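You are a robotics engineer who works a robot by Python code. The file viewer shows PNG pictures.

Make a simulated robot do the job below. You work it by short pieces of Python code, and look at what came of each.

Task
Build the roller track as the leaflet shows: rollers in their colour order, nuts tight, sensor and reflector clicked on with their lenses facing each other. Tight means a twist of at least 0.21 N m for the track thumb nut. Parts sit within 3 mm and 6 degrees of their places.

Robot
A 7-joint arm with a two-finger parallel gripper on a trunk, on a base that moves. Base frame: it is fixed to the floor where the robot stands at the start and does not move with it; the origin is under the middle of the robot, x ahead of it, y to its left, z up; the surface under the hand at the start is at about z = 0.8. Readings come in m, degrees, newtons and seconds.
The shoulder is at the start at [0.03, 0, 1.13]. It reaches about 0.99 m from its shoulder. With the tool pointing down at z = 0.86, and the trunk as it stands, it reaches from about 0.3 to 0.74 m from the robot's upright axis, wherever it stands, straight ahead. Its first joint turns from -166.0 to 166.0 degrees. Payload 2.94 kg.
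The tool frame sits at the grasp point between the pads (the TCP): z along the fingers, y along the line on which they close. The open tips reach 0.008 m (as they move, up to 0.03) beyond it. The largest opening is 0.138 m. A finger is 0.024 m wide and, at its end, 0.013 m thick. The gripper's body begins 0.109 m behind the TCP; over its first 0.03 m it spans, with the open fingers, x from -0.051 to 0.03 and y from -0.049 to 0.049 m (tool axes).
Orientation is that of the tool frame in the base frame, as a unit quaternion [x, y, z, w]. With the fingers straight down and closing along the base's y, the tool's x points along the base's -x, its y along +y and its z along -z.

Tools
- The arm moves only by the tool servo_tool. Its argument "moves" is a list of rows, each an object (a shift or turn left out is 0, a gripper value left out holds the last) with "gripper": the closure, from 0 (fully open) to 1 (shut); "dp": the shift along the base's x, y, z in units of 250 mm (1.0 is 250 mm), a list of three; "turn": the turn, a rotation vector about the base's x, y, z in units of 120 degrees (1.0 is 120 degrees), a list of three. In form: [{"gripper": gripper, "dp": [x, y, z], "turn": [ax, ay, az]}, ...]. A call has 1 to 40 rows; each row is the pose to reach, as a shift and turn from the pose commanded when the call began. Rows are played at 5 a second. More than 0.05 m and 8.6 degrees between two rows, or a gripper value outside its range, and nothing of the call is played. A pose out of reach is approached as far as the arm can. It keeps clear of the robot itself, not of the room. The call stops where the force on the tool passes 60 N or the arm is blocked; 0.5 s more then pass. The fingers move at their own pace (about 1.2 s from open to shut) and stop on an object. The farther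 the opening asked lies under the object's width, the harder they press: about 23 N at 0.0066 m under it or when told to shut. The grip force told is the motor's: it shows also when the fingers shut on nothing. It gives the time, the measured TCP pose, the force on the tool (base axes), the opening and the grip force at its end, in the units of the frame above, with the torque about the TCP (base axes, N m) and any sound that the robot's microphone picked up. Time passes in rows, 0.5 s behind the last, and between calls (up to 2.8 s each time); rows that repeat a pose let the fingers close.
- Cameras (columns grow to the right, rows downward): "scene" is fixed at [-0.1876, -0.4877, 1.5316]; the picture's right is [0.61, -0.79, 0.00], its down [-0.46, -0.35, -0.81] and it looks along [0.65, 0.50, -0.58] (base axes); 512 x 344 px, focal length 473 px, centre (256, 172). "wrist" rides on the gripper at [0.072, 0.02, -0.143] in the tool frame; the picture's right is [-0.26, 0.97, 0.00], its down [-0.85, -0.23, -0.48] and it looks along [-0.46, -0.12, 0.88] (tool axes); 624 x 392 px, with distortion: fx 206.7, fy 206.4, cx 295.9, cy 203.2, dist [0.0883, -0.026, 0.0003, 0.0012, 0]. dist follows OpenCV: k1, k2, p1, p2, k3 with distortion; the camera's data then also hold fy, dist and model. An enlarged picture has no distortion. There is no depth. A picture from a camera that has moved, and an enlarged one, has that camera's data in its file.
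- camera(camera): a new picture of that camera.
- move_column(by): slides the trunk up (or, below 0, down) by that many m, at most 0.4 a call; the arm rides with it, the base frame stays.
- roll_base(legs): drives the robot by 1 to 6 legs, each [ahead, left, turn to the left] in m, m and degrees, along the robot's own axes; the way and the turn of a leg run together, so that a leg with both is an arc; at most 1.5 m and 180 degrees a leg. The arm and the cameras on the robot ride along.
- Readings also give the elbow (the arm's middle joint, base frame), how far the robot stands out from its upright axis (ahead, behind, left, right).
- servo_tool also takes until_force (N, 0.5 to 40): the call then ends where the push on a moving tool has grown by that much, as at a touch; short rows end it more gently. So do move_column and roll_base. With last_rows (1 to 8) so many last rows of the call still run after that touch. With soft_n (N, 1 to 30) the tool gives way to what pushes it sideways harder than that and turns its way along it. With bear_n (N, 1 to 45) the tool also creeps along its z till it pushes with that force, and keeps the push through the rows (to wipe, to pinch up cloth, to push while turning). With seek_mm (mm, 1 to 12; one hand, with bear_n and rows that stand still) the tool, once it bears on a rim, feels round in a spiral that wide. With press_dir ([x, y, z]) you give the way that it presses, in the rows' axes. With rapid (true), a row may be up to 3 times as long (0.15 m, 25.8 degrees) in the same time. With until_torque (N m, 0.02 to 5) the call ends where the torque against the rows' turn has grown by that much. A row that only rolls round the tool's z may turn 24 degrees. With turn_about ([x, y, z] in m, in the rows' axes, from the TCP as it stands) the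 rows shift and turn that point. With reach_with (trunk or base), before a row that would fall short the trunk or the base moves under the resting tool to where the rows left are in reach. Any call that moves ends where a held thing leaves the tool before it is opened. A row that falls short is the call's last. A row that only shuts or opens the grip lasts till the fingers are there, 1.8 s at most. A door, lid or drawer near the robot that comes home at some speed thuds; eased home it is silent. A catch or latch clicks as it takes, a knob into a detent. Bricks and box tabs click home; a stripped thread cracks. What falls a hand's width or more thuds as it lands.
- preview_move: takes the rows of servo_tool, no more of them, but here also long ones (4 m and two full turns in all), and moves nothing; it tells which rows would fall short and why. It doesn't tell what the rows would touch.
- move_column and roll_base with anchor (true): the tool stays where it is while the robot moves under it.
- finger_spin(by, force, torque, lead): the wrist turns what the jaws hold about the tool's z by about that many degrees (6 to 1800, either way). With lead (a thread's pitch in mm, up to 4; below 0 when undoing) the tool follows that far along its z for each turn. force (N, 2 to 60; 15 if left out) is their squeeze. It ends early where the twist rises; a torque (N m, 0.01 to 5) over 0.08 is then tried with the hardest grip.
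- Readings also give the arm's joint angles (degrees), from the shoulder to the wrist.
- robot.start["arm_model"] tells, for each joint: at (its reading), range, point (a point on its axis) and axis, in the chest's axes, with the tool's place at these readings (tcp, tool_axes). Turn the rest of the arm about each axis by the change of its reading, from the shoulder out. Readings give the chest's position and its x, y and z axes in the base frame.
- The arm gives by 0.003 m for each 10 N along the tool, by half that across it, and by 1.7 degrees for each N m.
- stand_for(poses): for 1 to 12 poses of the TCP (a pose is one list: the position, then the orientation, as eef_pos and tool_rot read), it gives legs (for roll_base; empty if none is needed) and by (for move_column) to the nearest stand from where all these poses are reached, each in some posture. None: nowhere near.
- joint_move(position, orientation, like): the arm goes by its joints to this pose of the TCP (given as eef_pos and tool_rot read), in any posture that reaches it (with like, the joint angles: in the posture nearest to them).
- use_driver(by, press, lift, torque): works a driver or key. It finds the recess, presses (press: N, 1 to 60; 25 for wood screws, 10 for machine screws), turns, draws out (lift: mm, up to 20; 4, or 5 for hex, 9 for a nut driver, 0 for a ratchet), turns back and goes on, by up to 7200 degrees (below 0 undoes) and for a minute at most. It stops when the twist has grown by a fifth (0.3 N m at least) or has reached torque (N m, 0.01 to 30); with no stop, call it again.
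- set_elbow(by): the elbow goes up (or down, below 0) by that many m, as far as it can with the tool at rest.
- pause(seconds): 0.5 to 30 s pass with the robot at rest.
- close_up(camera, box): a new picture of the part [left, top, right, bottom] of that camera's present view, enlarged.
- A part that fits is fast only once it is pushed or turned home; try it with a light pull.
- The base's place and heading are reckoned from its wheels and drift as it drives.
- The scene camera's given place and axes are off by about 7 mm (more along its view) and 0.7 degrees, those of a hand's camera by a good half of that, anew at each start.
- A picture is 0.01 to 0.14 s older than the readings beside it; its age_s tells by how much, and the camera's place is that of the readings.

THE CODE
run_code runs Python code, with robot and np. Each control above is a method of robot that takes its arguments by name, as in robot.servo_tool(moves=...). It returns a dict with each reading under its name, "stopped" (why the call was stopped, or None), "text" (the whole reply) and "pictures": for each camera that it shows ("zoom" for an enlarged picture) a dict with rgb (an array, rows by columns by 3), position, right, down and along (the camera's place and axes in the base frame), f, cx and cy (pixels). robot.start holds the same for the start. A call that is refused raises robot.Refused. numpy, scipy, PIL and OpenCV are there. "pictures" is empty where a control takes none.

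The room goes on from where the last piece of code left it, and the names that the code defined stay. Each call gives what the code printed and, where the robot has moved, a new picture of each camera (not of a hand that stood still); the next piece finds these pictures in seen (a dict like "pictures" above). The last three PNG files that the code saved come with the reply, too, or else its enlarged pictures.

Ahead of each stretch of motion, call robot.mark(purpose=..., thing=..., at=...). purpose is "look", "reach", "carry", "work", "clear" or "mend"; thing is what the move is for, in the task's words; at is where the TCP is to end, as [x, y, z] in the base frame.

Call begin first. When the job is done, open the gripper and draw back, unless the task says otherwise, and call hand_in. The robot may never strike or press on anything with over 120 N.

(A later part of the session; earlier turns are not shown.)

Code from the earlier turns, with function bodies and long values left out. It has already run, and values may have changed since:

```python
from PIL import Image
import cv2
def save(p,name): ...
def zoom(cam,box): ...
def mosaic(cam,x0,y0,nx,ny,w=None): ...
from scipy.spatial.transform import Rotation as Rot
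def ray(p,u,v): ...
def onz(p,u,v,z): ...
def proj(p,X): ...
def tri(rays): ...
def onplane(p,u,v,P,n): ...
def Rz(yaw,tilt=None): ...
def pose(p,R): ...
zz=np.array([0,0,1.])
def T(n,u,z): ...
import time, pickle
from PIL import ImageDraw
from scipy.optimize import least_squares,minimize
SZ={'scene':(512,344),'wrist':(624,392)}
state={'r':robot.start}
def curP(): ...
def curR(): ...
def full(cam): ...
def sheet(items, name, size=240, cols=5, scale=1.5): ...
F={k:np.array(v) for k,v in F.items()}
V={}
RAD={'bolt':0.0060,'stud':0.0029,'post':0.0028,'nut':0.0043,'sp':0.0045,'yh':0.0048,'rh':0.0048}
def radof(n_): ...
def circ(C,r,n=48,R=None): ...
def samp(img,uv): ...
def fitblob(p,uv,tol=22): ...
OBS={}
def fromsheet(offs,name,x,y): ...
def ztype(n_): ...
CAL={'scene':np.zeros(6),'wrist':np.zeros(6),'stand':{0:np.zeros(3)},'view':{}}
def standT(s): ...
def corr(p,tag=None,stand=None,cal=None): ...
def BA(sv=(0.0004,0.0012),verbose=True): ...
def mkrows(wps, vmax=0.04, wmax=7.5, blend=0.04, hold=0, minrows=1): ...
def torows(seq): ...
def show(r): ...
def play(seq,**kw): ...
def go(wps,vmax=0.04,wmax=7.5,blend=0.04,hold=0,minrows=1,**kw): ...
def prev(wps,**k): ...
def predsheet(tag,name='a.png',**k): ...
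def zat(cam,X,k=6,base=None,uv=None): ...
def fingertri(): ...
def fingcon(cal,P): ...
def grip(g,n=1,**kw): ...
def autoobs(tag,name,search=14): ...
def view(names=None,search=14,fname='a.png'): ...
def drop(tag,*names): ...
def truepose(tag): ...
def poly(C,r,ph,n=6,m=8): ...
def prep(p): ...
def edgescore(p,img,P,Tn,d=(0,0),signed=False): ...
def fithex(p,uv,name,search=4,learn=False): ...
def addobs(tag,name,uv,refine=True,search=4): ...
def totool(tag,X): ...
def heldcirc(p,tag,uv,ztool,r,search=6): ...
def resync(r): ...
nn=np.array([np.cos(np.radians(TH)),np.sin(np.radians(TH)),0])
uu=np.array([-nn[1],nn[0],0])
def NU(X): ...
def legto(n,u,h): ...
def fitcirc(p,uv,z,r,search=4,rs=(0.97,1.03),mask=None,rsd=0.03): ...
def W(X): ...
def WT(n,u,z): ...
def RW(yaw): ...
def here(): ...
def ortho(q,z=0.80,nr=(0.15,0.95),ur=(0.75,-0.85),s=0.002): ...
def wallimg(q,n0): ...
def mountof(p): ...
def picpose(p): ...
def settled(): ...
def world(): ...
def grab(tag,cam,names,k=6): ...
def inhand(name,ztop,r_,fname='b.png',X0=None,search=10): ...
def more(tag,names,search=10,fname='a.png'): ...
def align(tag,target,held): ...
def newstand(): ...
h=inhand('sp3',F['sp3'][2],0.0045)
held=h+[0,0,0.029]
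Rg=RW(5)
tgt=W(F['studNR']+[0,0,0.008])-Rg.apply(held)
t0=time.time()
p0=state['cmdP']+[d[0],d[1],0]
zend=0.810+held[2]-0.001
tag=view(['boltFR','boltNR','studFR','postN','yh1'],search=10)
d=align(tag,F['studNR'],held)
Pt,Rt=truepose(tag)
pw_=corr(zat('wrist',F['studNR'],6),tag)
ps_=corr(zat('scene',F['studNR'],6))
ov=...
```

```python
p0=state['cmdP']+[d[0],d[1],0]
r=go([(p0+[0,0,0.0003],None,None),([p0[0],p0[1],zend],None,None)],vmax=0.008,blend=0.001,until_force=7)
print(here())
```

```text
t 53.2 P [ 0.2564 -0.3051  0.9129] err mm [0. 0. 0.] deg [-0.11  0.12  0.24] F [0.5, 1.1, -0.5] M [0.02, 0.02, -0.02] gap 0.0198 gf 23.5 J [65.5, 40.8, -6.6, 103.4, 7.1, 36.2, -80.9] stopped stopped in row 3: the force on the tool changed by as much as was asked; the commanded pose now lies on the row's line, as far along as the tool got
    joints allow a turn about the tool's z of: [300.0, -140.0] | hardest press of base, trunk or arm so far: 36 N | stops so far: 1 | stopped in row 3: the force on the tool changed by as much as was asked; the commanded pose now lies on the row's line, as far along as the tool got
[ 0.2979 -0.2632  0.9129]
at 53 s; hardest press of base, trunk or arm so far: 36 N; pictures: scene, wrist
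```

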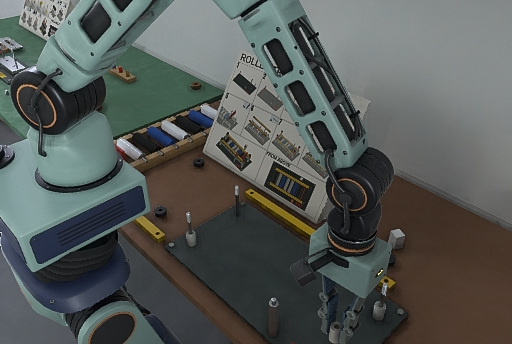

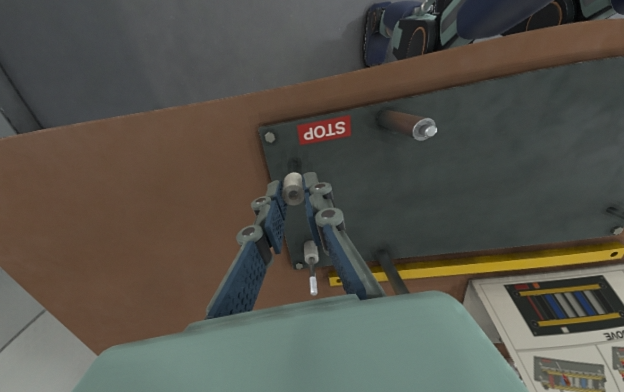

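```python
def pnp(tag,sv=(0.001,0.002)):
    ks=[k for k in OBS if k[0]==tag]
    def res(x):
        CAL['view'][tag]=x;q=corr(V[tag][ks[0][1]],tag);r=[]
        for k in ks:
            p=V[tag][k[1]];d=F[k[1]]-q['position'];zc=d@q['along']
            r+=[(p['f']*(d@q['right'])/zc+p['cx']-OBS[k][0])/0.7,(p['f']*(d@q['down'])/zc+p['cy']-OBS[k][1])/0.7]
        return np.array(r+list(x/np.array([sv[1]]*3+[sv[0]]*3)))
    s=least_squares(res,np.zeros(6),loss='soft_l1',f_scale=1.5,x_scale=1e-3);r=res(s.x)
    print('pnp',{k[1]:round(float(e),1) for k,e in zip(ks,np.linalg.norm(r[:2*len(ks)].reshape(-1,2),axis=1)*.7)})
tag=view(['boltFR','boltNR','studFR','postN','yh1'],search=8);pnp(tag)
d=align(tag,F['studNR'],held)
Pt,Rt=truepose(tag)
pw_=corr(zat('wrist',F['studNR'],6),tag);ps_=corr(zat('scene',F['studNR'],6))
ov=np.vstack([circ(Pt+Rt.apply(h),0.0045,20),circ(Pt+Rt.apply(held),0.010,30),circ(F['studNR'],0.003,16),circ(F['studNR']*[1,1,0]+[0,0,0.81],0.004,16)])
sheet([('s',ps_,F['studNR'],ov),('w',pw_,F['studNR']-[0,0,0.015],ov)],'b.png',size=340,scale=2.5)
```

```text
w12 ['boltFR 6.00', 'boltNR 6.00', 'studFR 2.95', 'postN 2.99', 'yh1 4.70']
pnp {'boltFR': 0.2, 'boltNR': 0.2, 'studFR': 0.1, 'postN': 0.1, 'yh1': 0.1}
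target - held (mm, n u z) [ 0.4922  0.0582 21.9272] view corr [0.0967 0.253  0.0303] [ 0.0213 -0.0309 -0.0526] settled-cmd [0.0104 0.1893 0.0813]
at 53 s; hardest press of base, trunk or arm so far: 36 N; pictures: a.png, b.png
```

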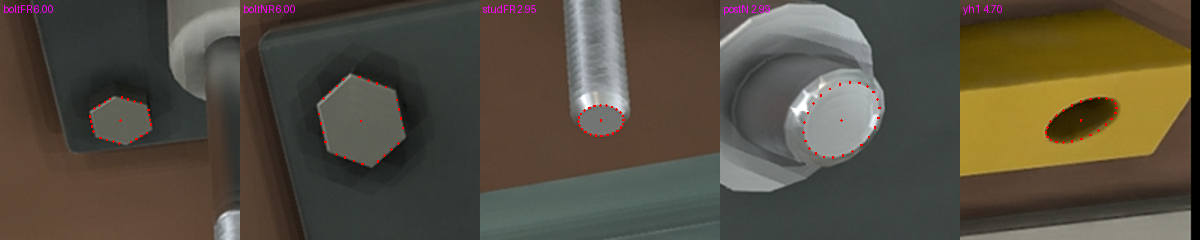

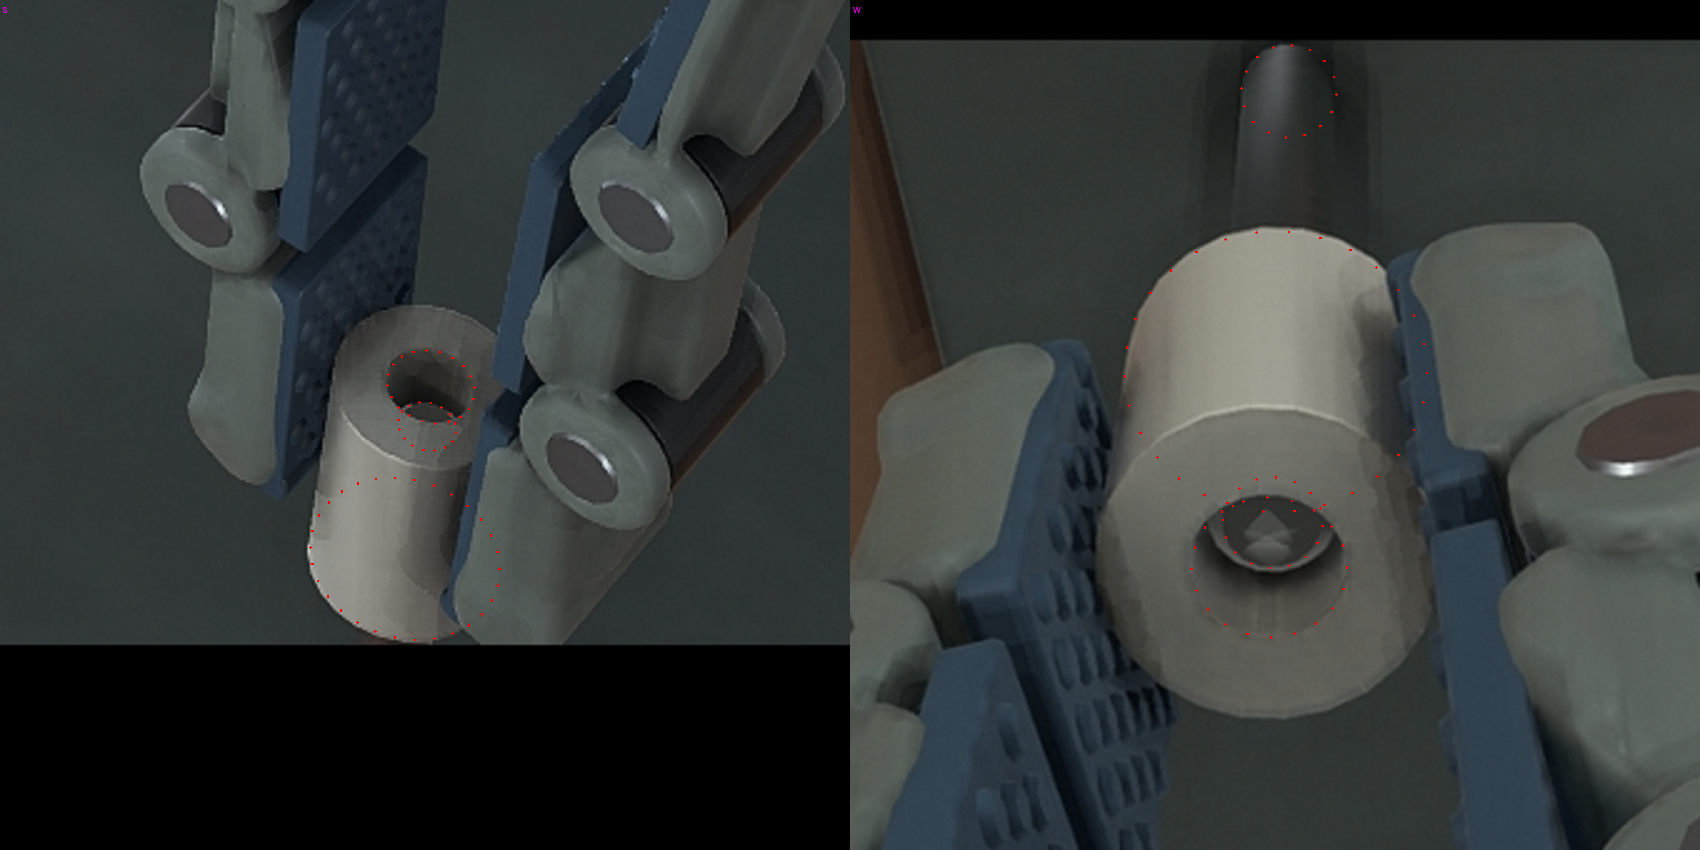

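```python
p0=state['cmdP']+0.9e-3*nn
R_=state['cmdR']
seq=[(p0+[0,0,0.001],R_,1.0)]*2+[(np.array([p0[0],p0[1],z]),R_,1.0) for z in list(np.arange(p0[2]-0.002,zend,-0.006))+[zend]]
r=play(seq,until_force=8)
print(here())
```

```text
t 56.8 P [ 0.2576 -0.3042  0.8493] err mm [0.3 1.  0.5] deg [0.   0.11 0.24] F [0.6, -0.4, -0.1] M [-0.03, -0.02, 0.01] gap 0.0198 gf 22.8 J [66.5, 48.7, -5.3, 102.1, 7.7, 29.6, -81.3] stopped None
    joints allow a turn about the tool's z of: [300.0, -140.0] | hardest press of base, trunk or arm so far: 36 N | stops so far: 1
[ 0.299  -0.2621  0.8493]
at 57 s; hardest press of base, trunk or arm so far: 36 N; pictures: scene, wrist
```

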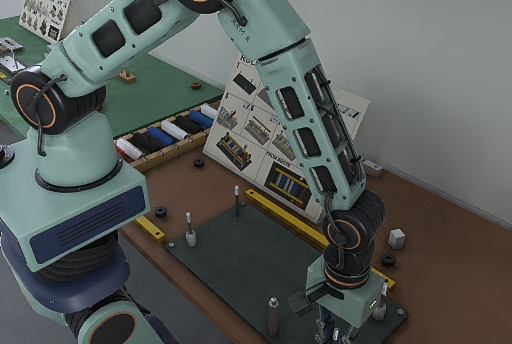

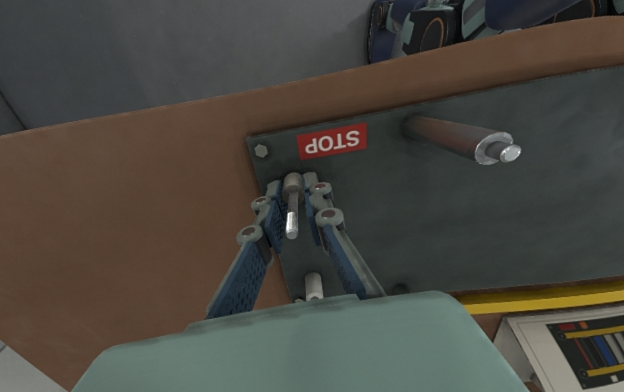

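```python
robot.mark(purpose='clear',thing='spacer 3',at=list(curP()+[0,0,0.11]))
r=grip(0.75)
p0=state['cmdP'].copy()
robot.mark(purpose='reach',thing='spacer 4',at=list(WT(0.73,0.50,1.01)))
wps=[(p0+[0,0,0.13],None,0.73),(WT(0.46,0.10,1.04),RW(-30),0.72),(WT(0.56,0.47,1.04),RW(-80),0.72),(WT(0.73,0.505,1.01),RW(-90),0.72)]
rr_=prev(wps,blend=0.06)
if 'every row' in rr_['text']:
    r=go(wps,blend=0.06)
    m=mosaic('wrist',150,60,2,2,w=180);Image.fromarray(m).save('b.png')
```

```text
t 57.3 P [ 0.2576 -0.3041  0.8492] err mm [0.3 1.1 0.4] deg [0.   0.11 0.24] F [-0.2, -0.5, 0.7] M [-0.02, 0.03, 0.0] gap 0.0342 gf 0.0 J [66.5, 48.7, -5.2, 102.1, 7.7, 29.6, -81.3] stopped None
    mean force: [-0.13, -0.16, 0.01] | joints allow a turn about the tool's z of: [300.0, -140.0] | hardest press of base, trunk or arm so far: 36 N | stops so far: 1
30 rows: every row is in reach
t 63.8 P [0.805  0.3863 1.0092] err mm [ 1.7  0.2 -0.8] deg [-0.06  0.25  0.24] F [0.4, 0.1, 0.1] M [0.03, 0.03, -0.02] gap 0.038 gf 0.1 J [-26.8, 60.0, -1.4, 46.5, 1.3, 73.7, 116.1] stopped None
    joints allow a turn about the tool's z of: [60.0, -310.0] | hardest press of base, trunk or arm so far: 36 N | stops so far: 1
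at 64 s; hardest press of base, trunk or arm so far: 36 N; pictures: scene, wrist, b.png
```

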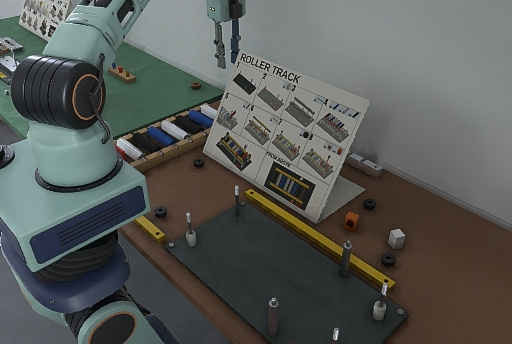

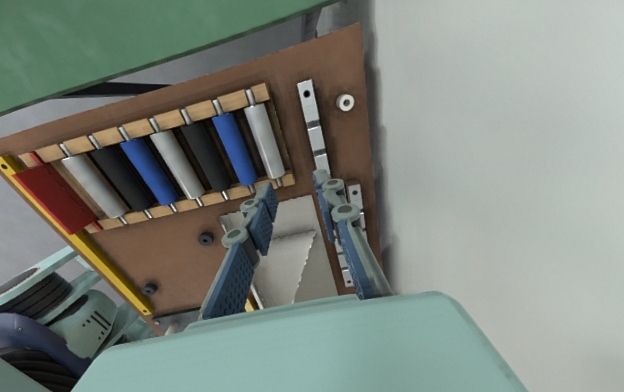

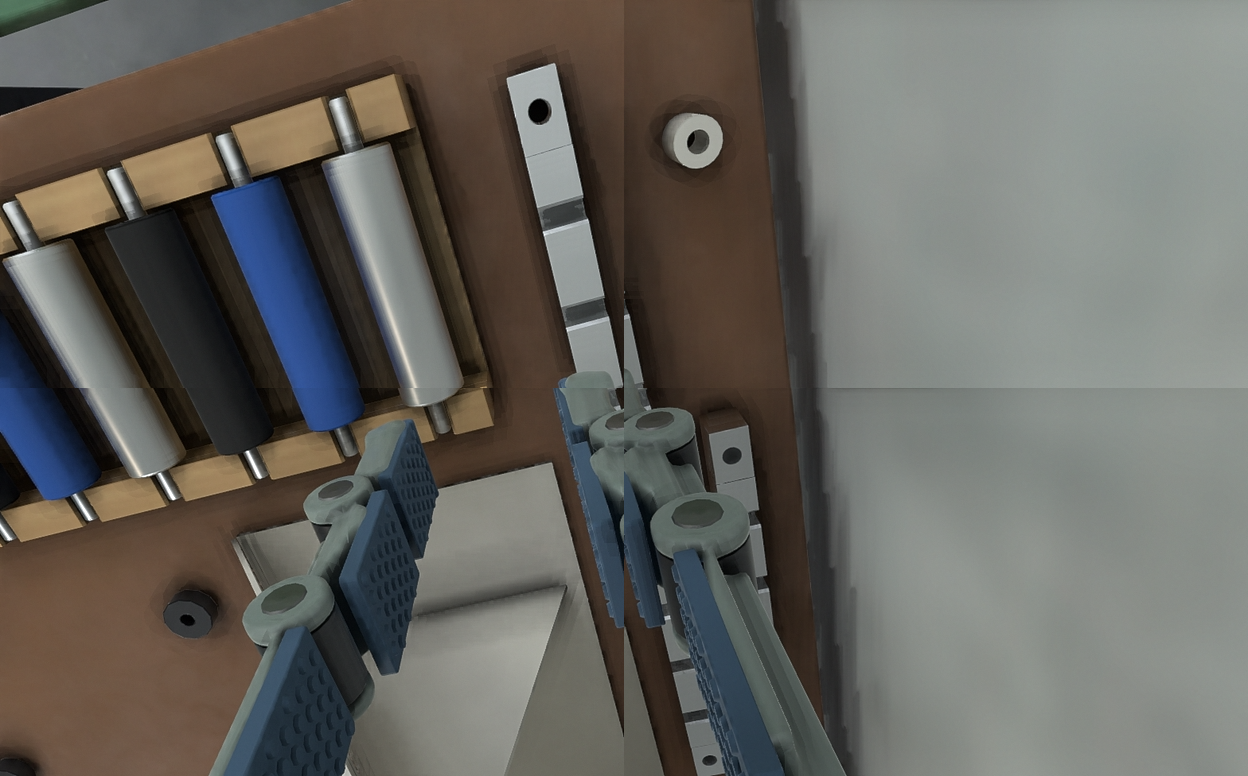

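```python
q=corr(dict(full('wrist'),cam='wrist'))
F['sp4']=onz(q,346,101,0.829);F['rhBL']=onz(q,306.5,93.5,0.8247);F['rhAL']=onz(q,355.5,192.5,0.8247)
tag=view(['sp4','rhBL','rhAL','rhAR','nut2','nut1','yh4'],search=14)
m=mosaic('wrist',0,70,3,2,w=104);Image.fromarray(m).save('b.png')
```

```text
w13 ['sp4 4.50', 'rhBL 4.60', 'rhAL 4.66', 'rhAR 4.60', 'nut2 4.26', 'nut1 4.25', 'yh4 4.71']
at 64 s; hardest press of base, trunk or arm so far: 36 N; pictures: a.png, b.png
```

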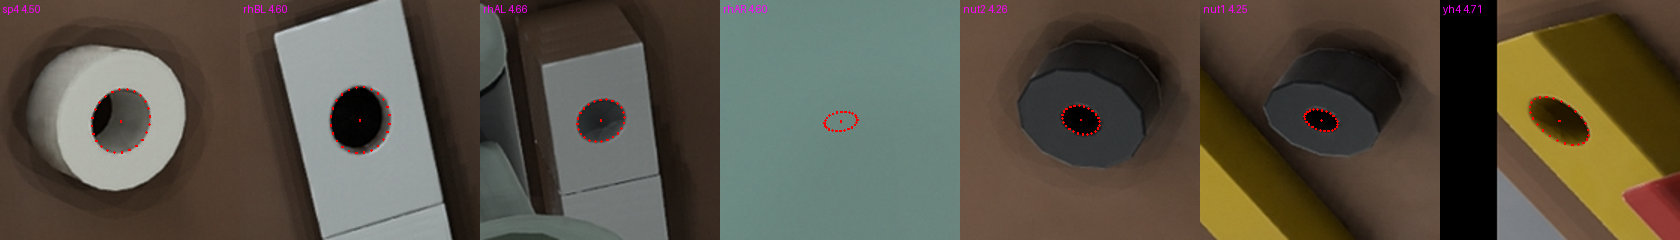

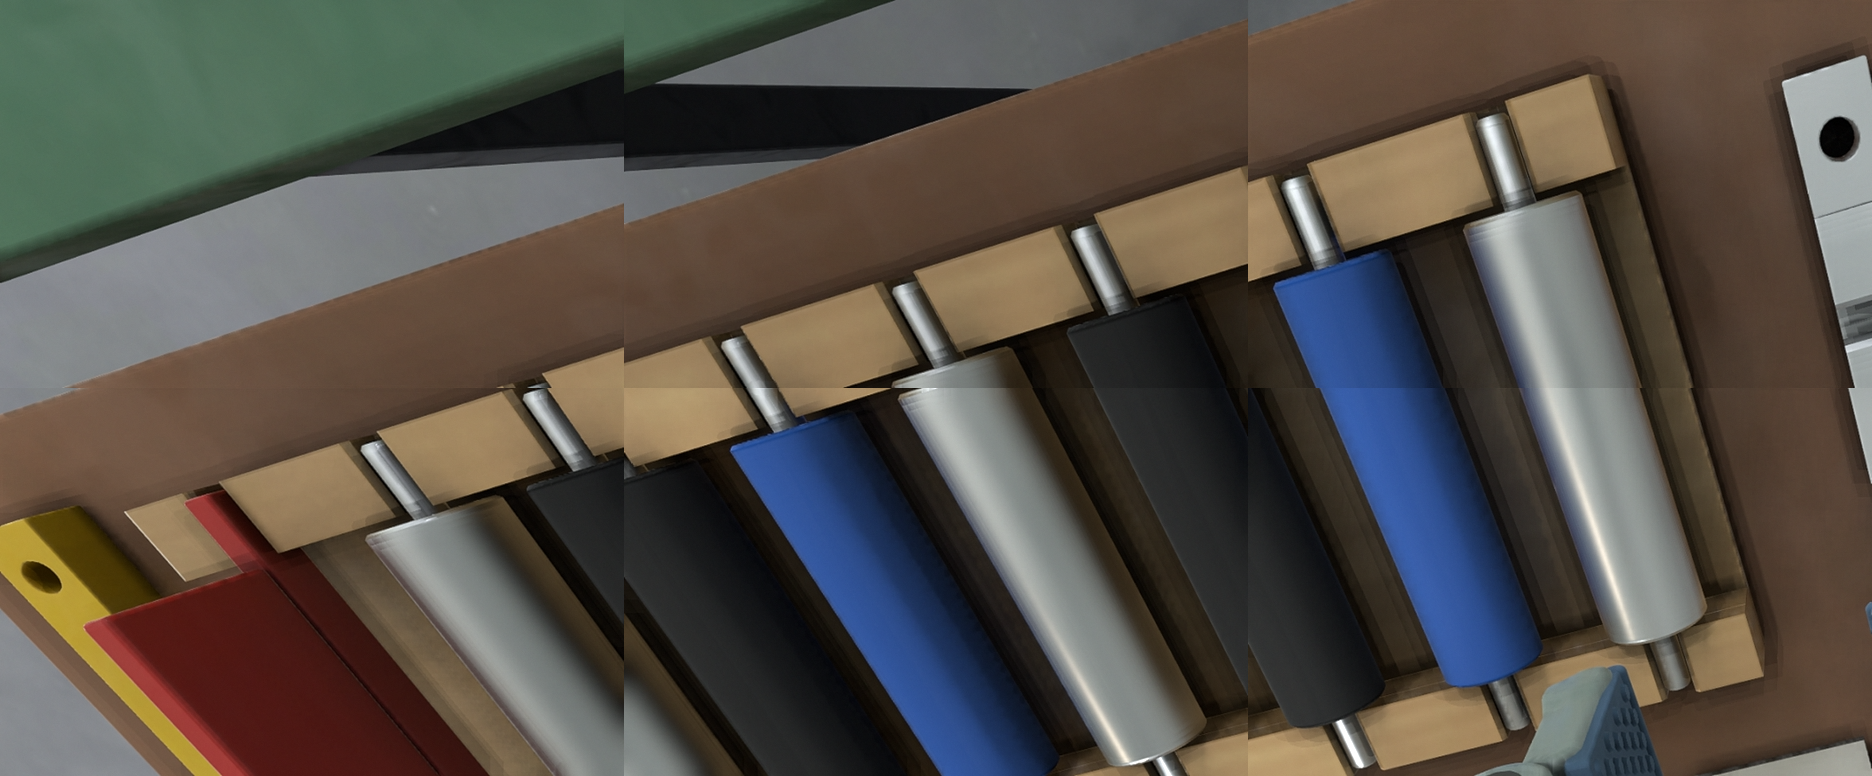

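```python
drop('w13','rhAR');P=BA(sv=(0.0006,0.0012),verbose=False)
for k in ('sp4','rhBL','rhBR','rhAL','rhAR','yh3','yh4','yh1','yh2'):print(k,NU(F[k]))
TILES={}
def tiles(tag,cam,pts,k=6):
    # enlarged pictures that cover the given world points
    b=full(cam);q=corr(dict(b,cam=cam),tag if cam=='wrist' else None);W_,H_=SZ[cam];out=TILES.setdefault(tag,[])
    pts=np.array(pts)
    def cov(p):
        uv=proj(p,pts);h_,w_=p['rgb'].shape[:2];return (uv[:,0]>6)&(uv[:,0]<w_-6)&(uv[:,1]>6)&(uv[:,1]<h_-6)
    d=pts-q['position'];uv=proj(q,pts)
    todo=(d@q['along']>0.5*np.linalg.norm(d,axis=1))&(uv[:,0]>2)&(uv[:,0]<W_-2)&(uv[:,1]>2)&(uv[:,1]<H_-2)
    if cam=='wrist': todo&=uv[:,1]<330
    for p in out: todo&=~cov(corr(p,tag if cam=='wrist' else None))
    w,h_=W_/k,H_/k
    while todo.any() and len(out)<60:
        idx=np.nonzero(todo)[0];i=idx[np.argmin(uv[idx,1]+0.3*uv[idx,0])]
        best=max(((((abs(uv[idx,0]-cu)<w*.44)&(abs(uv[idx,1]-cv)<h_*.42)).sum(),cu,cv) for cu in uv[i,0]+np.linspace(-.4,.4,5)*w for cv in uv[i,1]+np.linspace(-.38,.38,5)*h_))
        p=zat(cam,None,k,b,uv=(min(max(best[1],1),W_-1),min(max(best[2],1),H_-1)));out.append(p)
        todo&=~cov(corr(p,tag if cam=='wrist' else None));todo[i]=False
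    return out
def grid(nr,ur,z,s=0.008): return [T(n_,u_,z) for n_ in np.arange(nr[0],nr[1]+s,s) for u_ in np.arange(ur[0],ur[1]+s,s)]
def orthoT(tag,nr,ur,z,s=0.00025,name='a.png',step=0.01,ov=None):
    n_=np.arange(nr[1],nr[0],-s)-s/2;u_=np.arange(ur[1],ur[0],-s)-s/2;U,N=np.meshgrid(u_,n_);X=(N[...,None]*nn+U[...,None]*uu+z*zz).reshape(-1,3)
    img=np.zeros((*U.shape,3),np.uint8);bestm=np.full(U.shape,-1e9)
    for p in TILES[tag]:
        q=corr(p,tag if p['cam']=='wrist' else None);uv=proj(q,X).reshape(*U.shape,2);h_,w_=q['rgb'].shape[:2]
        mg=np.minimum(np.minimum(uv[...,0],w_-uv[...,0]),np.minimum(uv[...,1],h_-uv[...,1]));ok=(mg>1)&(mg>bestm)
        m=(uv-.5).astype(np.float32);im=cv2.remap(q['rgb'],m[...,0],m[...,1],cv2.INTER_CUBIC);img[ok]=im[ok];bestm[ok]=mg[ok]
    im=Image.fromarray(img);d=ImageDraw.Draw(im)
    for a in np.arange(np.ceil(nr[0]/step)*step,nr[1],step): y=(nr[1]-a)/s;d.line((0,y,8,y),fill=(0,255,255));d.text((10,y-5),'%d'%round(a*1e3),fill=(0,255,255))
    for a in np.arange(np.ceil(ur[0]/step)*step,ur[1],step): x=(ur[1]-a)/s;d.line((x,0,x,8),fill=(0,255,255));d.text((x-8,10),'%d'%round(a*1e3),fill=(0,255,255))
    if ov is not None:
        for X_ in ov:
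            a=NU(X_);x=(ur[1]-a[1])/s;y=(nr[1]-a[0])/s;d.ellipse((x-1,y-1,x+1,y+1),fill=(255,0,0))
    if name: im.save(name)
    return img
tiles('w13','wrist',grid((0.31,0.84),(0.42,0.59),0.825));print(len(TILES['w13']))
_=orthoT('w13',(0.30,0.86),(0.36,0.62),0.8247,s=0.0004)
```

```text
sp4 [0.8159 0.5485 0.829 ]
rhBL [0.7644 0.5736 0.8246]
rhBR [0.7703 0.1847 0.8246]
rhAL [0.8116 0.4032 0.8246]
rhAR [0.8113 0.0139 0.8246]
yh3 [0.2586 0.2002 0.8128]
yh4 [0.2552 0.5895 0.8128]
yh1 [0.5099 0.1648 0.8128]
yh2 [ 0.5107 -0.2251  0.8128]
13
at 64 s; hardest press of base, trunk or arm so far: 36 N; pictures: a.png
```

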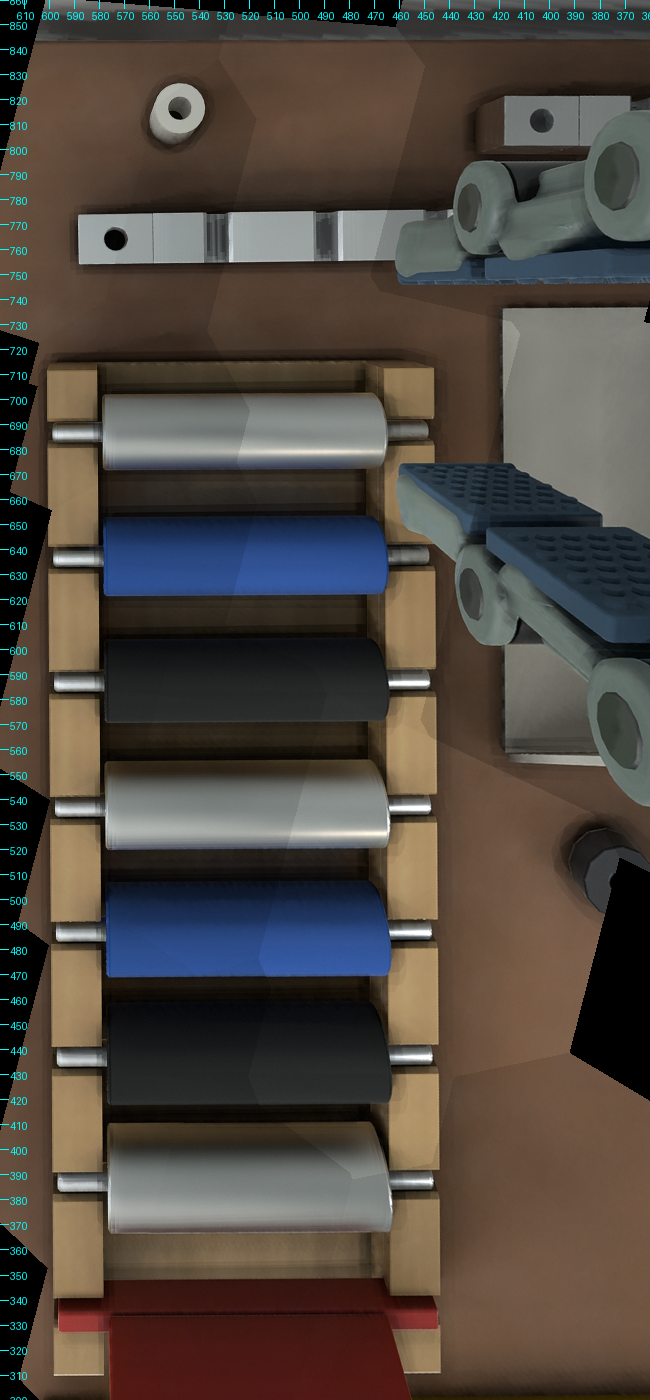

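```python
def RT(yaw,tilt=0,roll=0):
    # tilt>0: fingers point toward the yaw direction (about the closing line); roll>0: fingers point toward yaw+90
    return RW(yaw)*Rot.from_euler('y',-tilt,degrees=True)*Rot.from_euler('x',-roll,degrees=True)
Rg=RT(-5,24);zt=Rg.apply([0,0,1]);print(NU(zt),NU(RT(0,0,10).apply([0,0,1])))
C=W(F['sp4']*[1,1,0]+[0,0,0.8235]);G=C-0.016*zt
wps=[(WT(0.745,0.545,0.96),RT(-30,14),0.72),(G-0.045*zt+[0,0,0.02],Rg,0.72)]
rr_=prev(wps+[(G,Rg,0.75)])
robot.mark(purpose='reach',thing='spacer 4',at=list(G))
if 'every row' in rr_['text']:
    r=go(wps)
    tag=view(['sp4','rhBL','rhAL','rhBR'],search=12)
```

```text
[ 0.4053 -0.0346 -0.9135] [-0.0003  0.1736 -0.9848]
16 rows: every row is in reach
t 67.0 P [0.8703 0.4229 0.8987] err mm [ 0.   1.3 -0.5] deg [ 0.05 -0.07 -0.1 ] F [0.0, 0.1, -0.3] M [0.01, 0.02, 0.02] gap 0.038 gf 0.1 J [-32.0, 66.7, 1.2, 55.9, -24.5, 40.5, 54.3] stopped None
    joints allow a turn about the tool's z of: [150.0, -240.0] | hardest press of base, trunk or arm so far: 36 N | stops so far: 1
w14 ['sp4 4.49', 'rhBL 4.67', 'rhAL 4.64', 'rhBR 4.59']
at 67 s; hardest press of base, trunk or arm so far: 36 N; pictures: scene, wrist, a.png
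```

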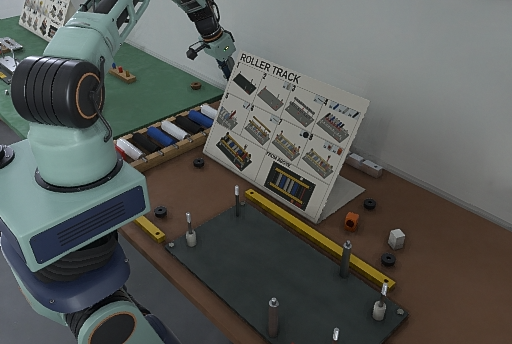

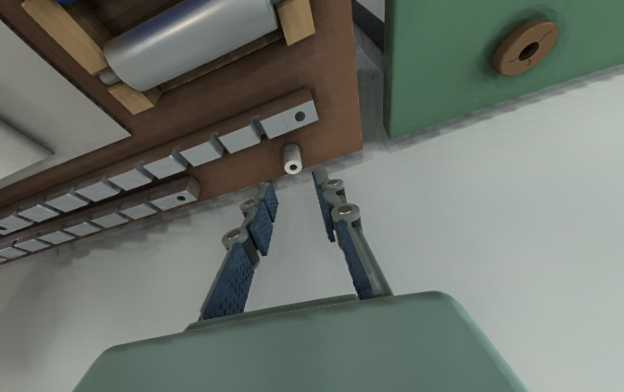

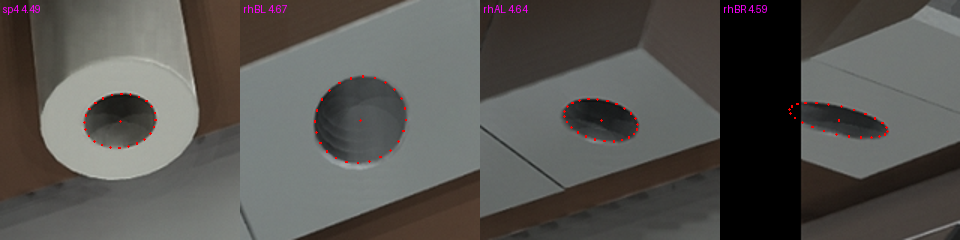

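```python
RAD['rh']=0.0047
P=BA(sv=(0.0006,0.0012))
for k in ('sp4','rhBL','rhBR','rhAL','rhAR'):print(k,NU(F[k]))
C=W(F['sp4']*[1,1,0]+[0,0,0.8235]);G=C-0.016*zt
r=go([(G-0.012*zt+[0,0,0.008],Rg,0.74),(G,Rg,0.75)],vmax=0.02)
r=grip(1.0)
h=inhand('sp4',F['sp4'][2],0.0045);Pt,Rt=world();held=h+Rt.inv().apply([0,0,-0.029]);Rgrasp=Rt;print(held*1e3)
```

```text
rms px 0.3 worst [(('w0', 'studFL'), np.float64(1.6)), (('w0', 'postF'), np.float64(0.9)), (('w9', 'postF'), np.float64(0.7)), (('w0', 'yh1'), np.float64(0.6))]
scene [ 0.2413 -0.3008 -0.0436] [ 0.38    7.422  -1.9388]
wrist [ 0.1037 -0.2025 -0.3489] [ 1.7808 -1.4299 -8.2288] sd [0.0364 0.0323 0.0409] [0.202  0.5708 0.8187]
stand 1 [-2.7139 -2.0274 -0.1995]
stand 2 [-3.1755 -1.8978 -0.1101]
w2 [-0.0051 -0.0314 -0.0191] [ 0.3457 -0.1049  0.1412]
w3 [-0.0228  0.036  -0.0384] [-0.3937 -0.0402  0.1286]
w4 [0.0118 0.016  0.0133] [-0.6544  0.0593 -0.3218]
w5 [-0.0121 -0.0492 -0.0019] [ 0.2109 -0.2171 -0.1415]
w6 [-0.0191  0.0158 -0.0003] [-0.2519 -0.4361 -0.1639]
w7 [-0.0382  0.0019  0.0184] [-0.0295 -0.3964 -0.2674]
w8 [ 0.0043 -0.0497  0.002 ] [0.2732 1.0241 0.5403]
w9 [ 0.0958 -0.0027  0.0373] [-0.3812 -0.6809 -0.3399]
sp4 [0.816  0.5484 0.8295]
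rhBL [0.7645 0.5735 0.8253]
rhBR [0.77   0.184  0.8253]
rhAL [0.8118 0.4032 0.8253]
rhAR [0.8109 0.0134 0.8253]
t 68.5 P [0.8895 0.4172 0.8395] err mm [1.2 0.3 1.4] deg [-0.05  0.05 -0.12] F [0.2, 0.1, 0.5] M [-0.03, -0.02, -0.01] gap 0.0353 gf 0.2 J [-31.0, 77.1, 1.3, 45.0, -23.9, 40.9, 52.6] stopped None
    joints allow a turn about the tool's z of: [140.0, -240.0] | hardest press of base, trunk or arm so far: 36 N | stops so far: 1
t 69.3 P [0.8894 0.4177 0.8409] err mm [1.1 0.8 2.8] deg [-0.05  0.05 -0.12] F [0.4, 0.8, 0.8] M [0.02, -0.01, 0.03] gap 0.02 gf 22.8 J [-31.0, 77.0, 1.3, 45.1, -23.9, 40.9, 52.6] stopped None
    mean force: [0.21, -0.44, 0.42] | joints allow a turn about the tool's z of: [140.0, -240.0] | hardest press of base, trunk or arm so far: 36 N | stops so far: 1
by pose [-1.8352 -0.7439 10.6564]
seen [-0.812   0.3883 10.201 ] 0.00445025171562331
[10.9141  0.4596 36.7245]
at 69 s; hardest press of base, trunk or arm so far: 36 N; pictures: scene, wrist, b.png
```

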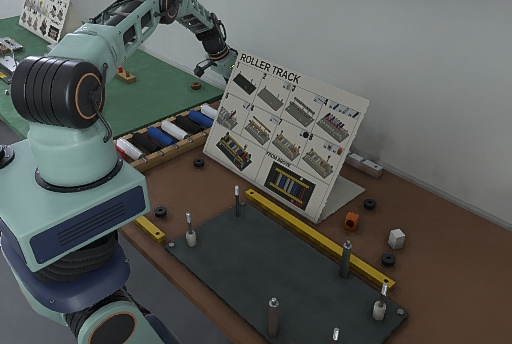

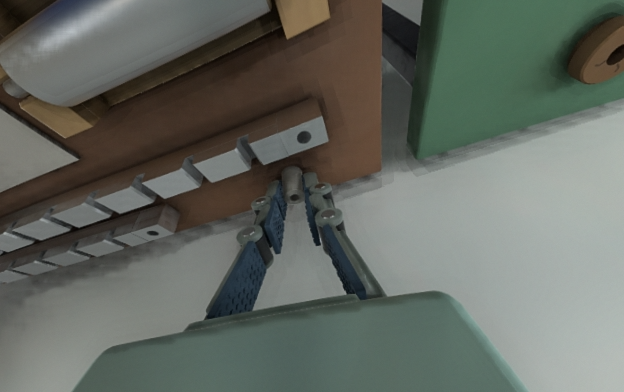

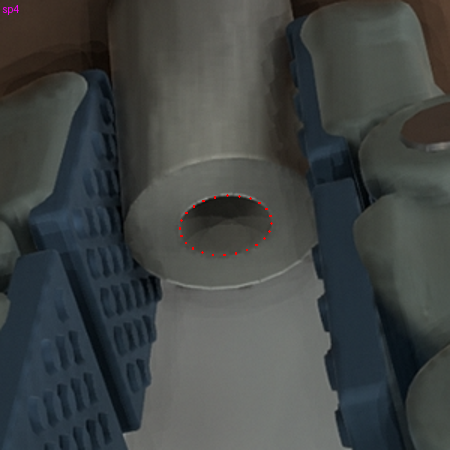

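```python
Rrel=Rot.from_euler('z',-105,degrees=True)
Rg2=Rrel*state['cmdR']
tgt=W(F['studFL']+[0,0,0.009])-Rg2.apply(held)
robot.mark(purpose='carry',thing='spacer 4',at=list(tgt+[0,0,-0.094]))
p0=state['cmdP']
wps=[(p0+[0,0,0.05]-0.01*nn,None,None),(WT(0.66,0.535,0.97),Rot.from_euler('z',-25,degrees=True)*state['cmdR'],None),(WT(0.49,0.40,0.98),Rot.from_euler('z',-70,degrees=True)*state['cmdR'],None),(tgt+[0,0,0.035],Rg2,None),(tgt,Rg2,None)]
rr_=prev(wps+[(tgt-[0,0,0.094],None,None)],blend=0.05)
if 'every row' in rr_['text']:
    r=go(wps,blend=0.05)
    tag=view(['boltFL','boltNL','studNL','yh1','postF','postN','nut3','yh3'],search=12)
    ps_=zat('scene',F['studFL']+[0,0,0.02],6);pw_=zat('wrist',F['studFL']+[0,0,0.02],6)
    Pt,Rt=world();ov=np.vstack([circ(Pt+Rt.apply(h),0.0045,20),circ(Pt+Rt.apply(held),0.010,30),circ(F['studFL'],0.003,16),circ(F['studFL']-[0,0,0.022],0.004,16)])
    sheet([('s',corr(ps_),F['studFL']+[0,0,0.015],ov),('w',corr(pw_),F['studFL']+[0,0,0.015],ov)],'b.png',size=340,scale=2.5)
```

```text
24 rows: every row is in reach
t 74.2 P [0.4498 0.0661 0.9426] err mm [-0.2  1.9  0.1] deg [-0.29 -0.07 -0.03] F [-0.1, 0.4, -0.7] M [0.0, -0.01, 0.02] gap 0.02 gf 23.1 J [-35.1, 30.0, -32.9, 133.9, -11.8, 31.2, 125.6] stopped None
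    joints allow a turn about the tool's z of: [120.0, -340.0] | hardest press of base, trunk or arm so far: 36 N | stops so far: 1
w15 ['boltFL 6.00', 'boltNL 6.00', 'studNL 2.97', 'yh1 4.70', 'postF 2.99', 'postN 3.01', 'nut3 4.22', 'yh3 4.67']
at 74 s; hardest press of base, trunk or arm so far: 36 N; pictures: scene, wrist, a.png, b.png
```

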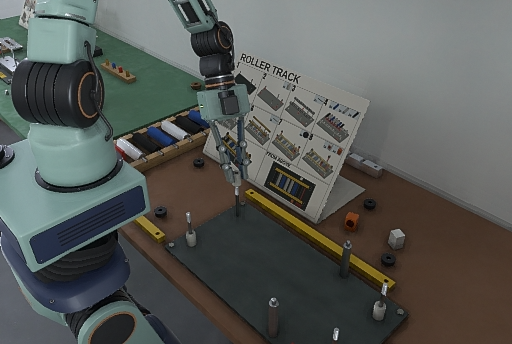

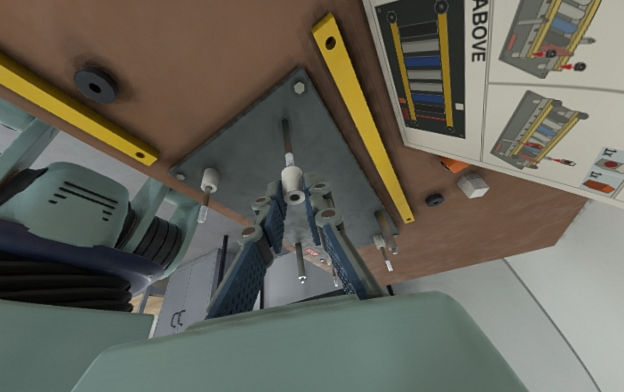

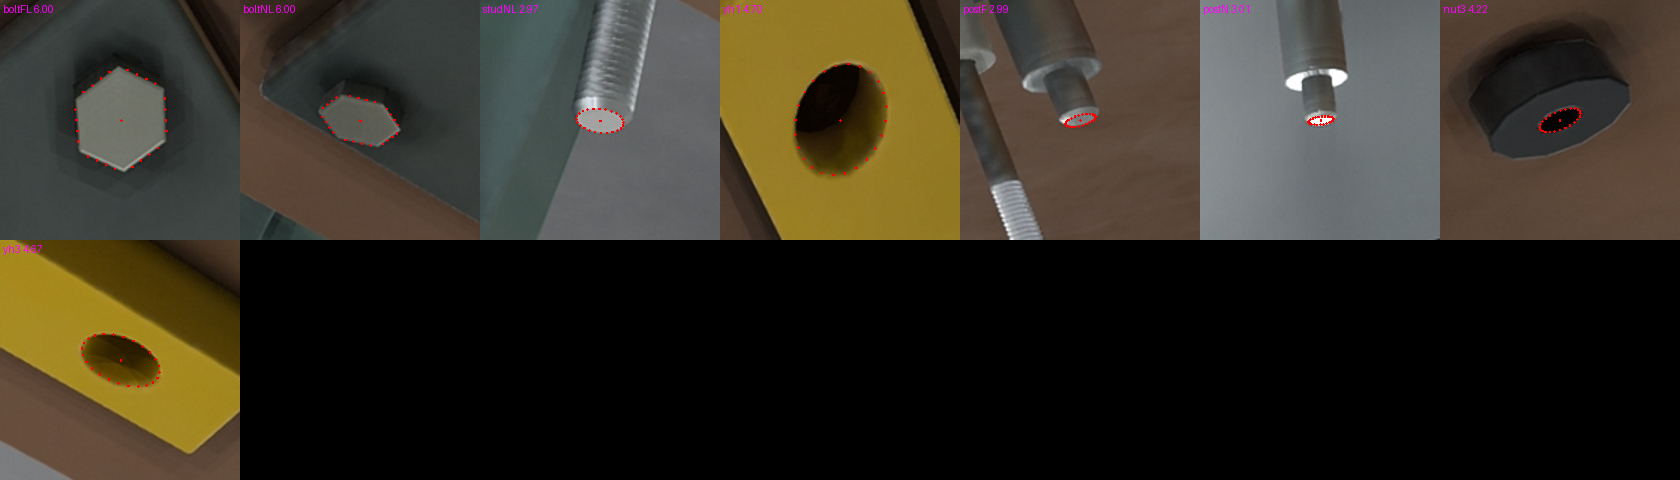

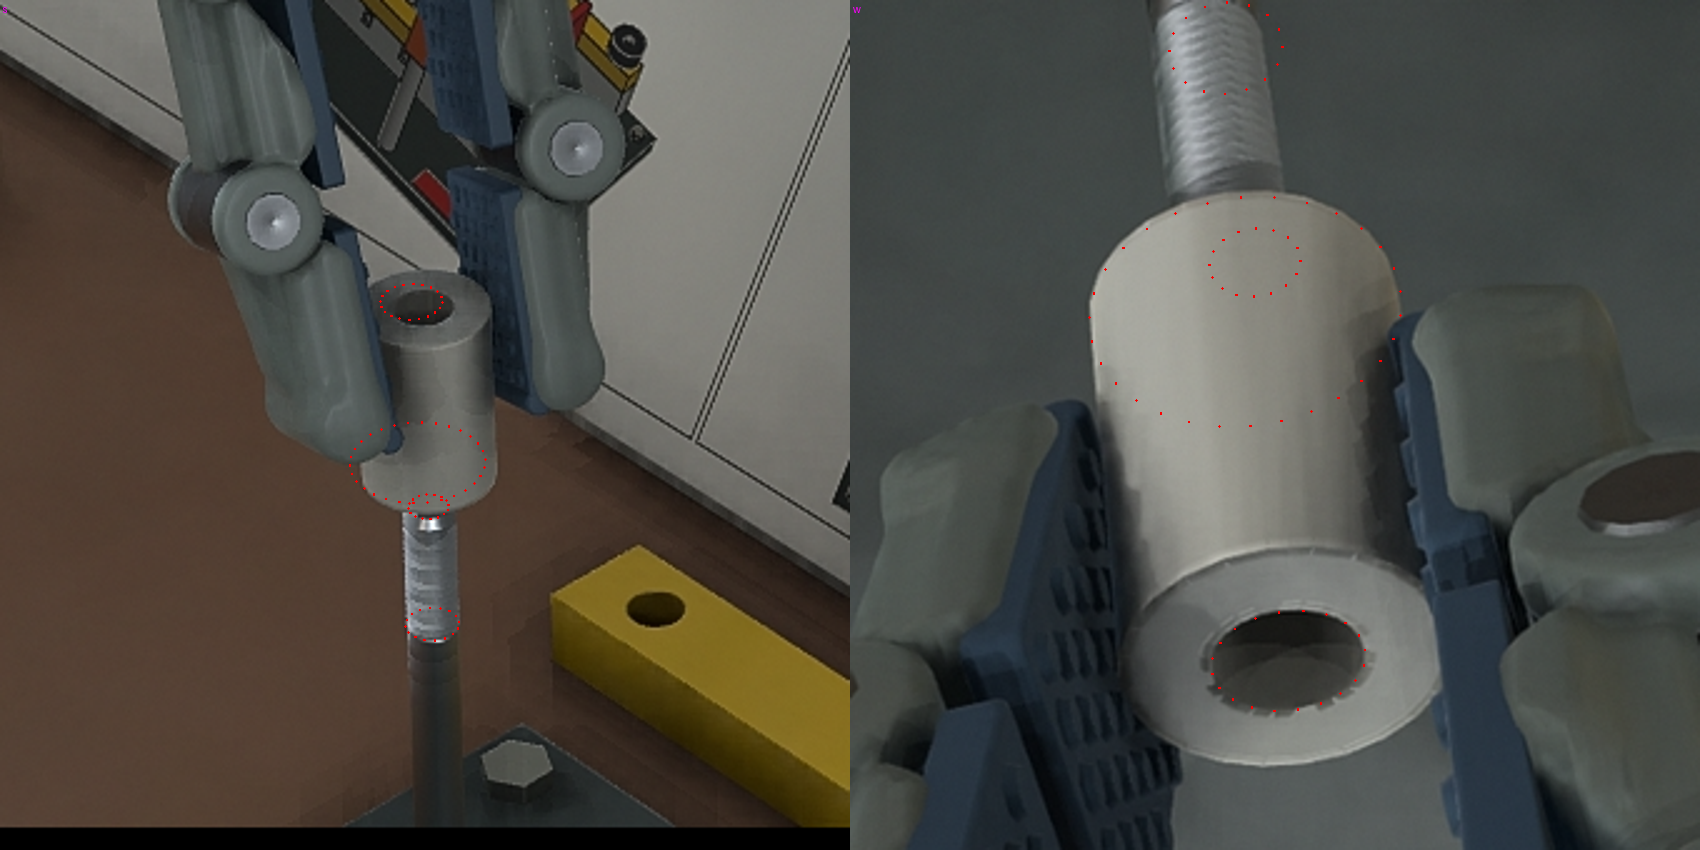

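```python
P=BA(sv=(0.0007,0.0012),verbose=False)
d=align(tag,F['studFL'],held)
Pt,Rt=truepose(tag);Xh=Pt+Rt.apply(h)
qs=corr(ps_);qw=corr(pw_,tag)
cs,_,_=fitcirc(qs,proj(qs,Xh)[0],Xh[2],0.0045,5);cw,_,_=fitcirc(qw,proj(qw,Xh)[0],Xh[2],0.0045,5)
X,e=tri([ray(qs,*cs),ray(qw,*cw)]);print(NU(X-Xh)*1e3,e,'stud-top',NU(F['studFL']-X)*1e3, np.degrees((Rt*Rgrasp.inv()).as_rotvec()))
ov=np.vstack([circ(X,0.0045,20),circ(X-[0,0,0.03],0.010,30),circ(F['studFL'],0.003,16),circ(F['studFL']-[0,0,0.022],0.004,16)])
_=sheet([('s',qs,F['studFL']+[0,0,0.015],ov),('w',qw,F['studFL']+[0,0,0.015],ov)],'b.png',size=340,scale=2.5)
```

```text
target - held (mm, n u z) [-1.0802 -1.4919 -8.2897] view corr [ 0.6886 -0.5199  0.9241] [-0.0811  0.0154  0.0057] settled-cmd [ 0.3918  2.2899 -2.0821]
[-0.7105 -1.4377 -1.5496] [np.float64(0.00010679509810079429), np.float64(0.0001067950981008124)] stud-top [ -0.3099  -0.258  -35.7393] [  -0.2446   -0.4183 -104.87  ]
at 74 s; hardest press of base, trunk or arm so far: 36 N; pictures: b.png
```

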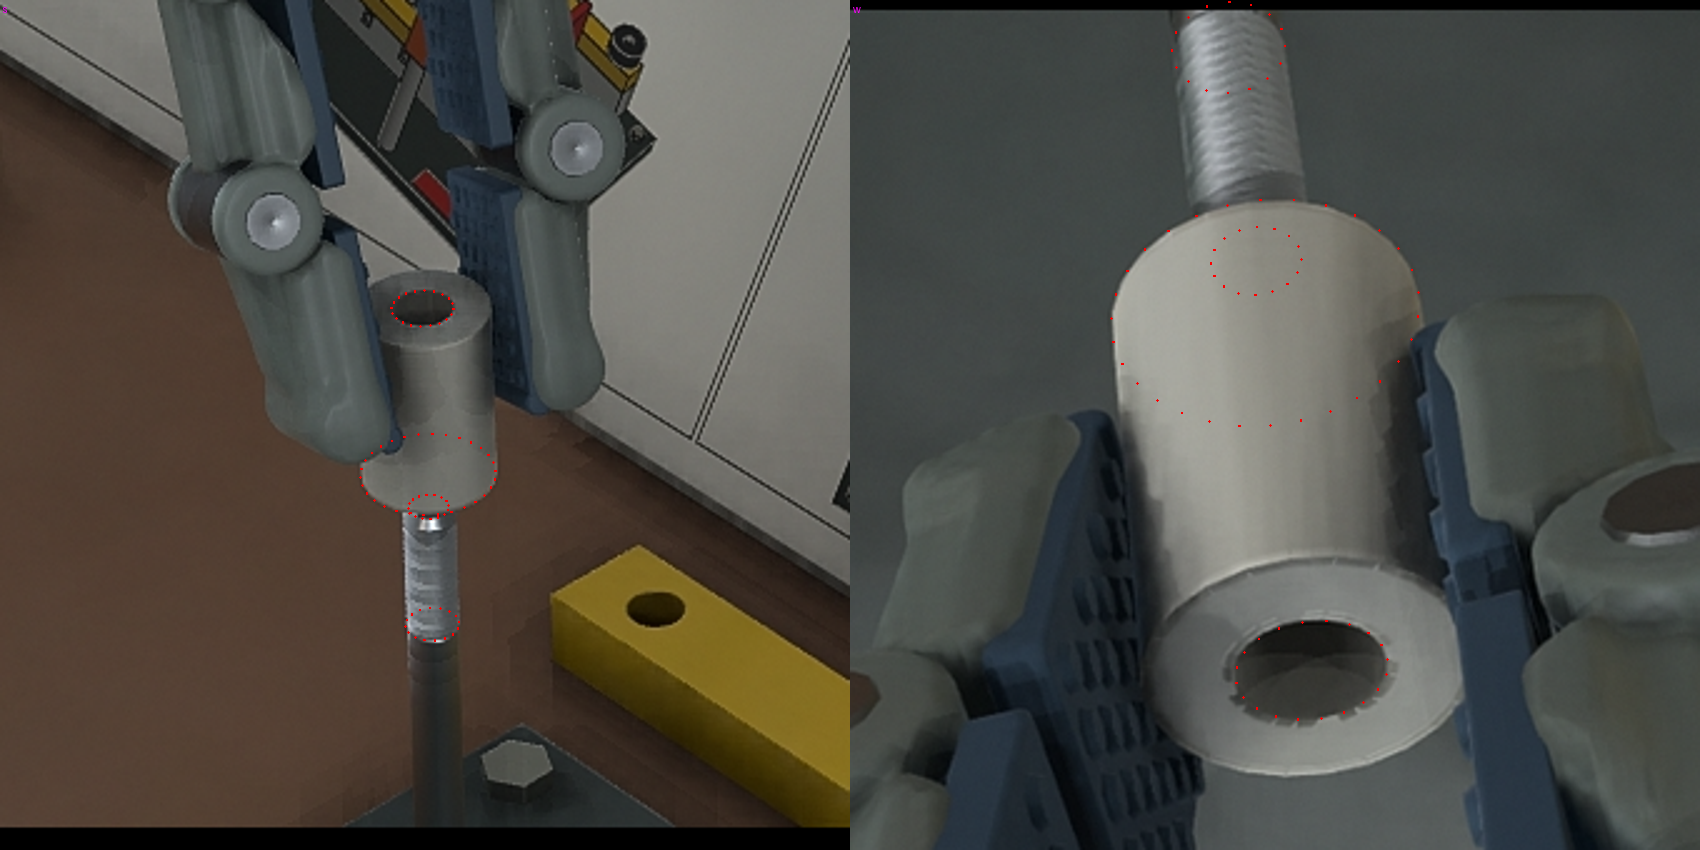

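```python
p0=state['cmdP']-0.2e-3*nn-0.2e-3*uu
r=go([(p0+[0,0,-0.0915],None,None)],vmax=0.007,until_force=8)
print(here())
```

```text
t 78.3 P [0.4505 0.0641 0.8518] err mm [0.7 0.  0.8] deg [-0.2  -0.01 -0.05] F [-1.0, 2.2, 0.4] M [0.05, 0.06, -0.05] gap 0.02 gf 23.3 J [-30.0, 46.0, -26.6, 131.2, -6.5, 18.5, 125.7] stopped None
    joints allow a turn about the tool's z of: [110.0, -350.0] | hardest press of base, trunk or arm so far: 36 N | stops so far: 1
[0.4324 0.1319 0.8518]
at 78 s; hardest press of base, trunk or arm so far: 36 N; pictures: scene, wrist
```

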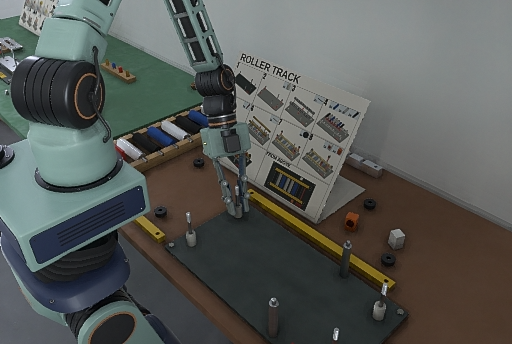

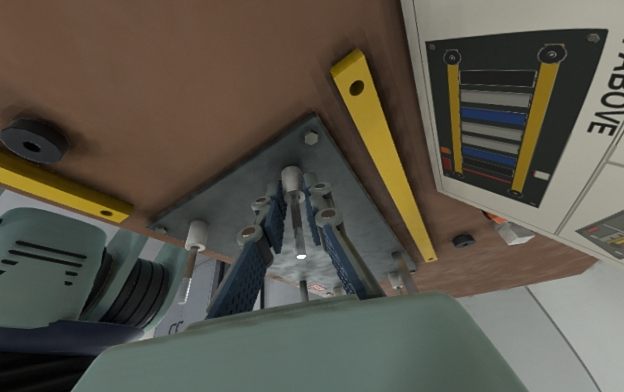

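```python
Pt,Rt=world()
a=zat('scene',Pt+Rt.apply([0,0,-0.22]),4);qa=corr(a)
ov=np.vstack([circ(Pt+Rt.apply([0,0,z_]),0.04,36,Rt) for z_ in (-0.2,-0.23)]+[Pt+Rt.apply([[0,0,-0.272]])]+[Pt+Rt.apply([[x_,y_,z_] for x_ in(-0.051,0.03) for y_ in(-0.049,0.049) for z_ in np.arange(-0.109,-0.19,-0.01)])])
sheet([('s',qa,Pt+Rt.apply([0,0,-0.22]),ov)],'a.png',size=400,scale=2.5)
b=zat('scene',None,6,uv=(370,101));c=zat('scene',None,6,uv=(242,52))
Image.fromarray(np.hstack([b['rgb'],c['rgb']])).save('b.png')
Image.fromarray(np.hstack([cv2.resize(V['w13']['_full']['rgb'][180:320,240:380],None,fx=6,fy=6,interpolation=cv2.INTER_CUBIC),cv2.resize(V['w0']['_full']['rgb'][250:390,440:580],None,fx=6,fy=6,interpolation=cv2.INTER_CUBIC)])).save('c.png')
```

```text
at 78 s; hardest press of base, trunk or arm so far: 36 N; pictures: a.png, b.png, c.png
```

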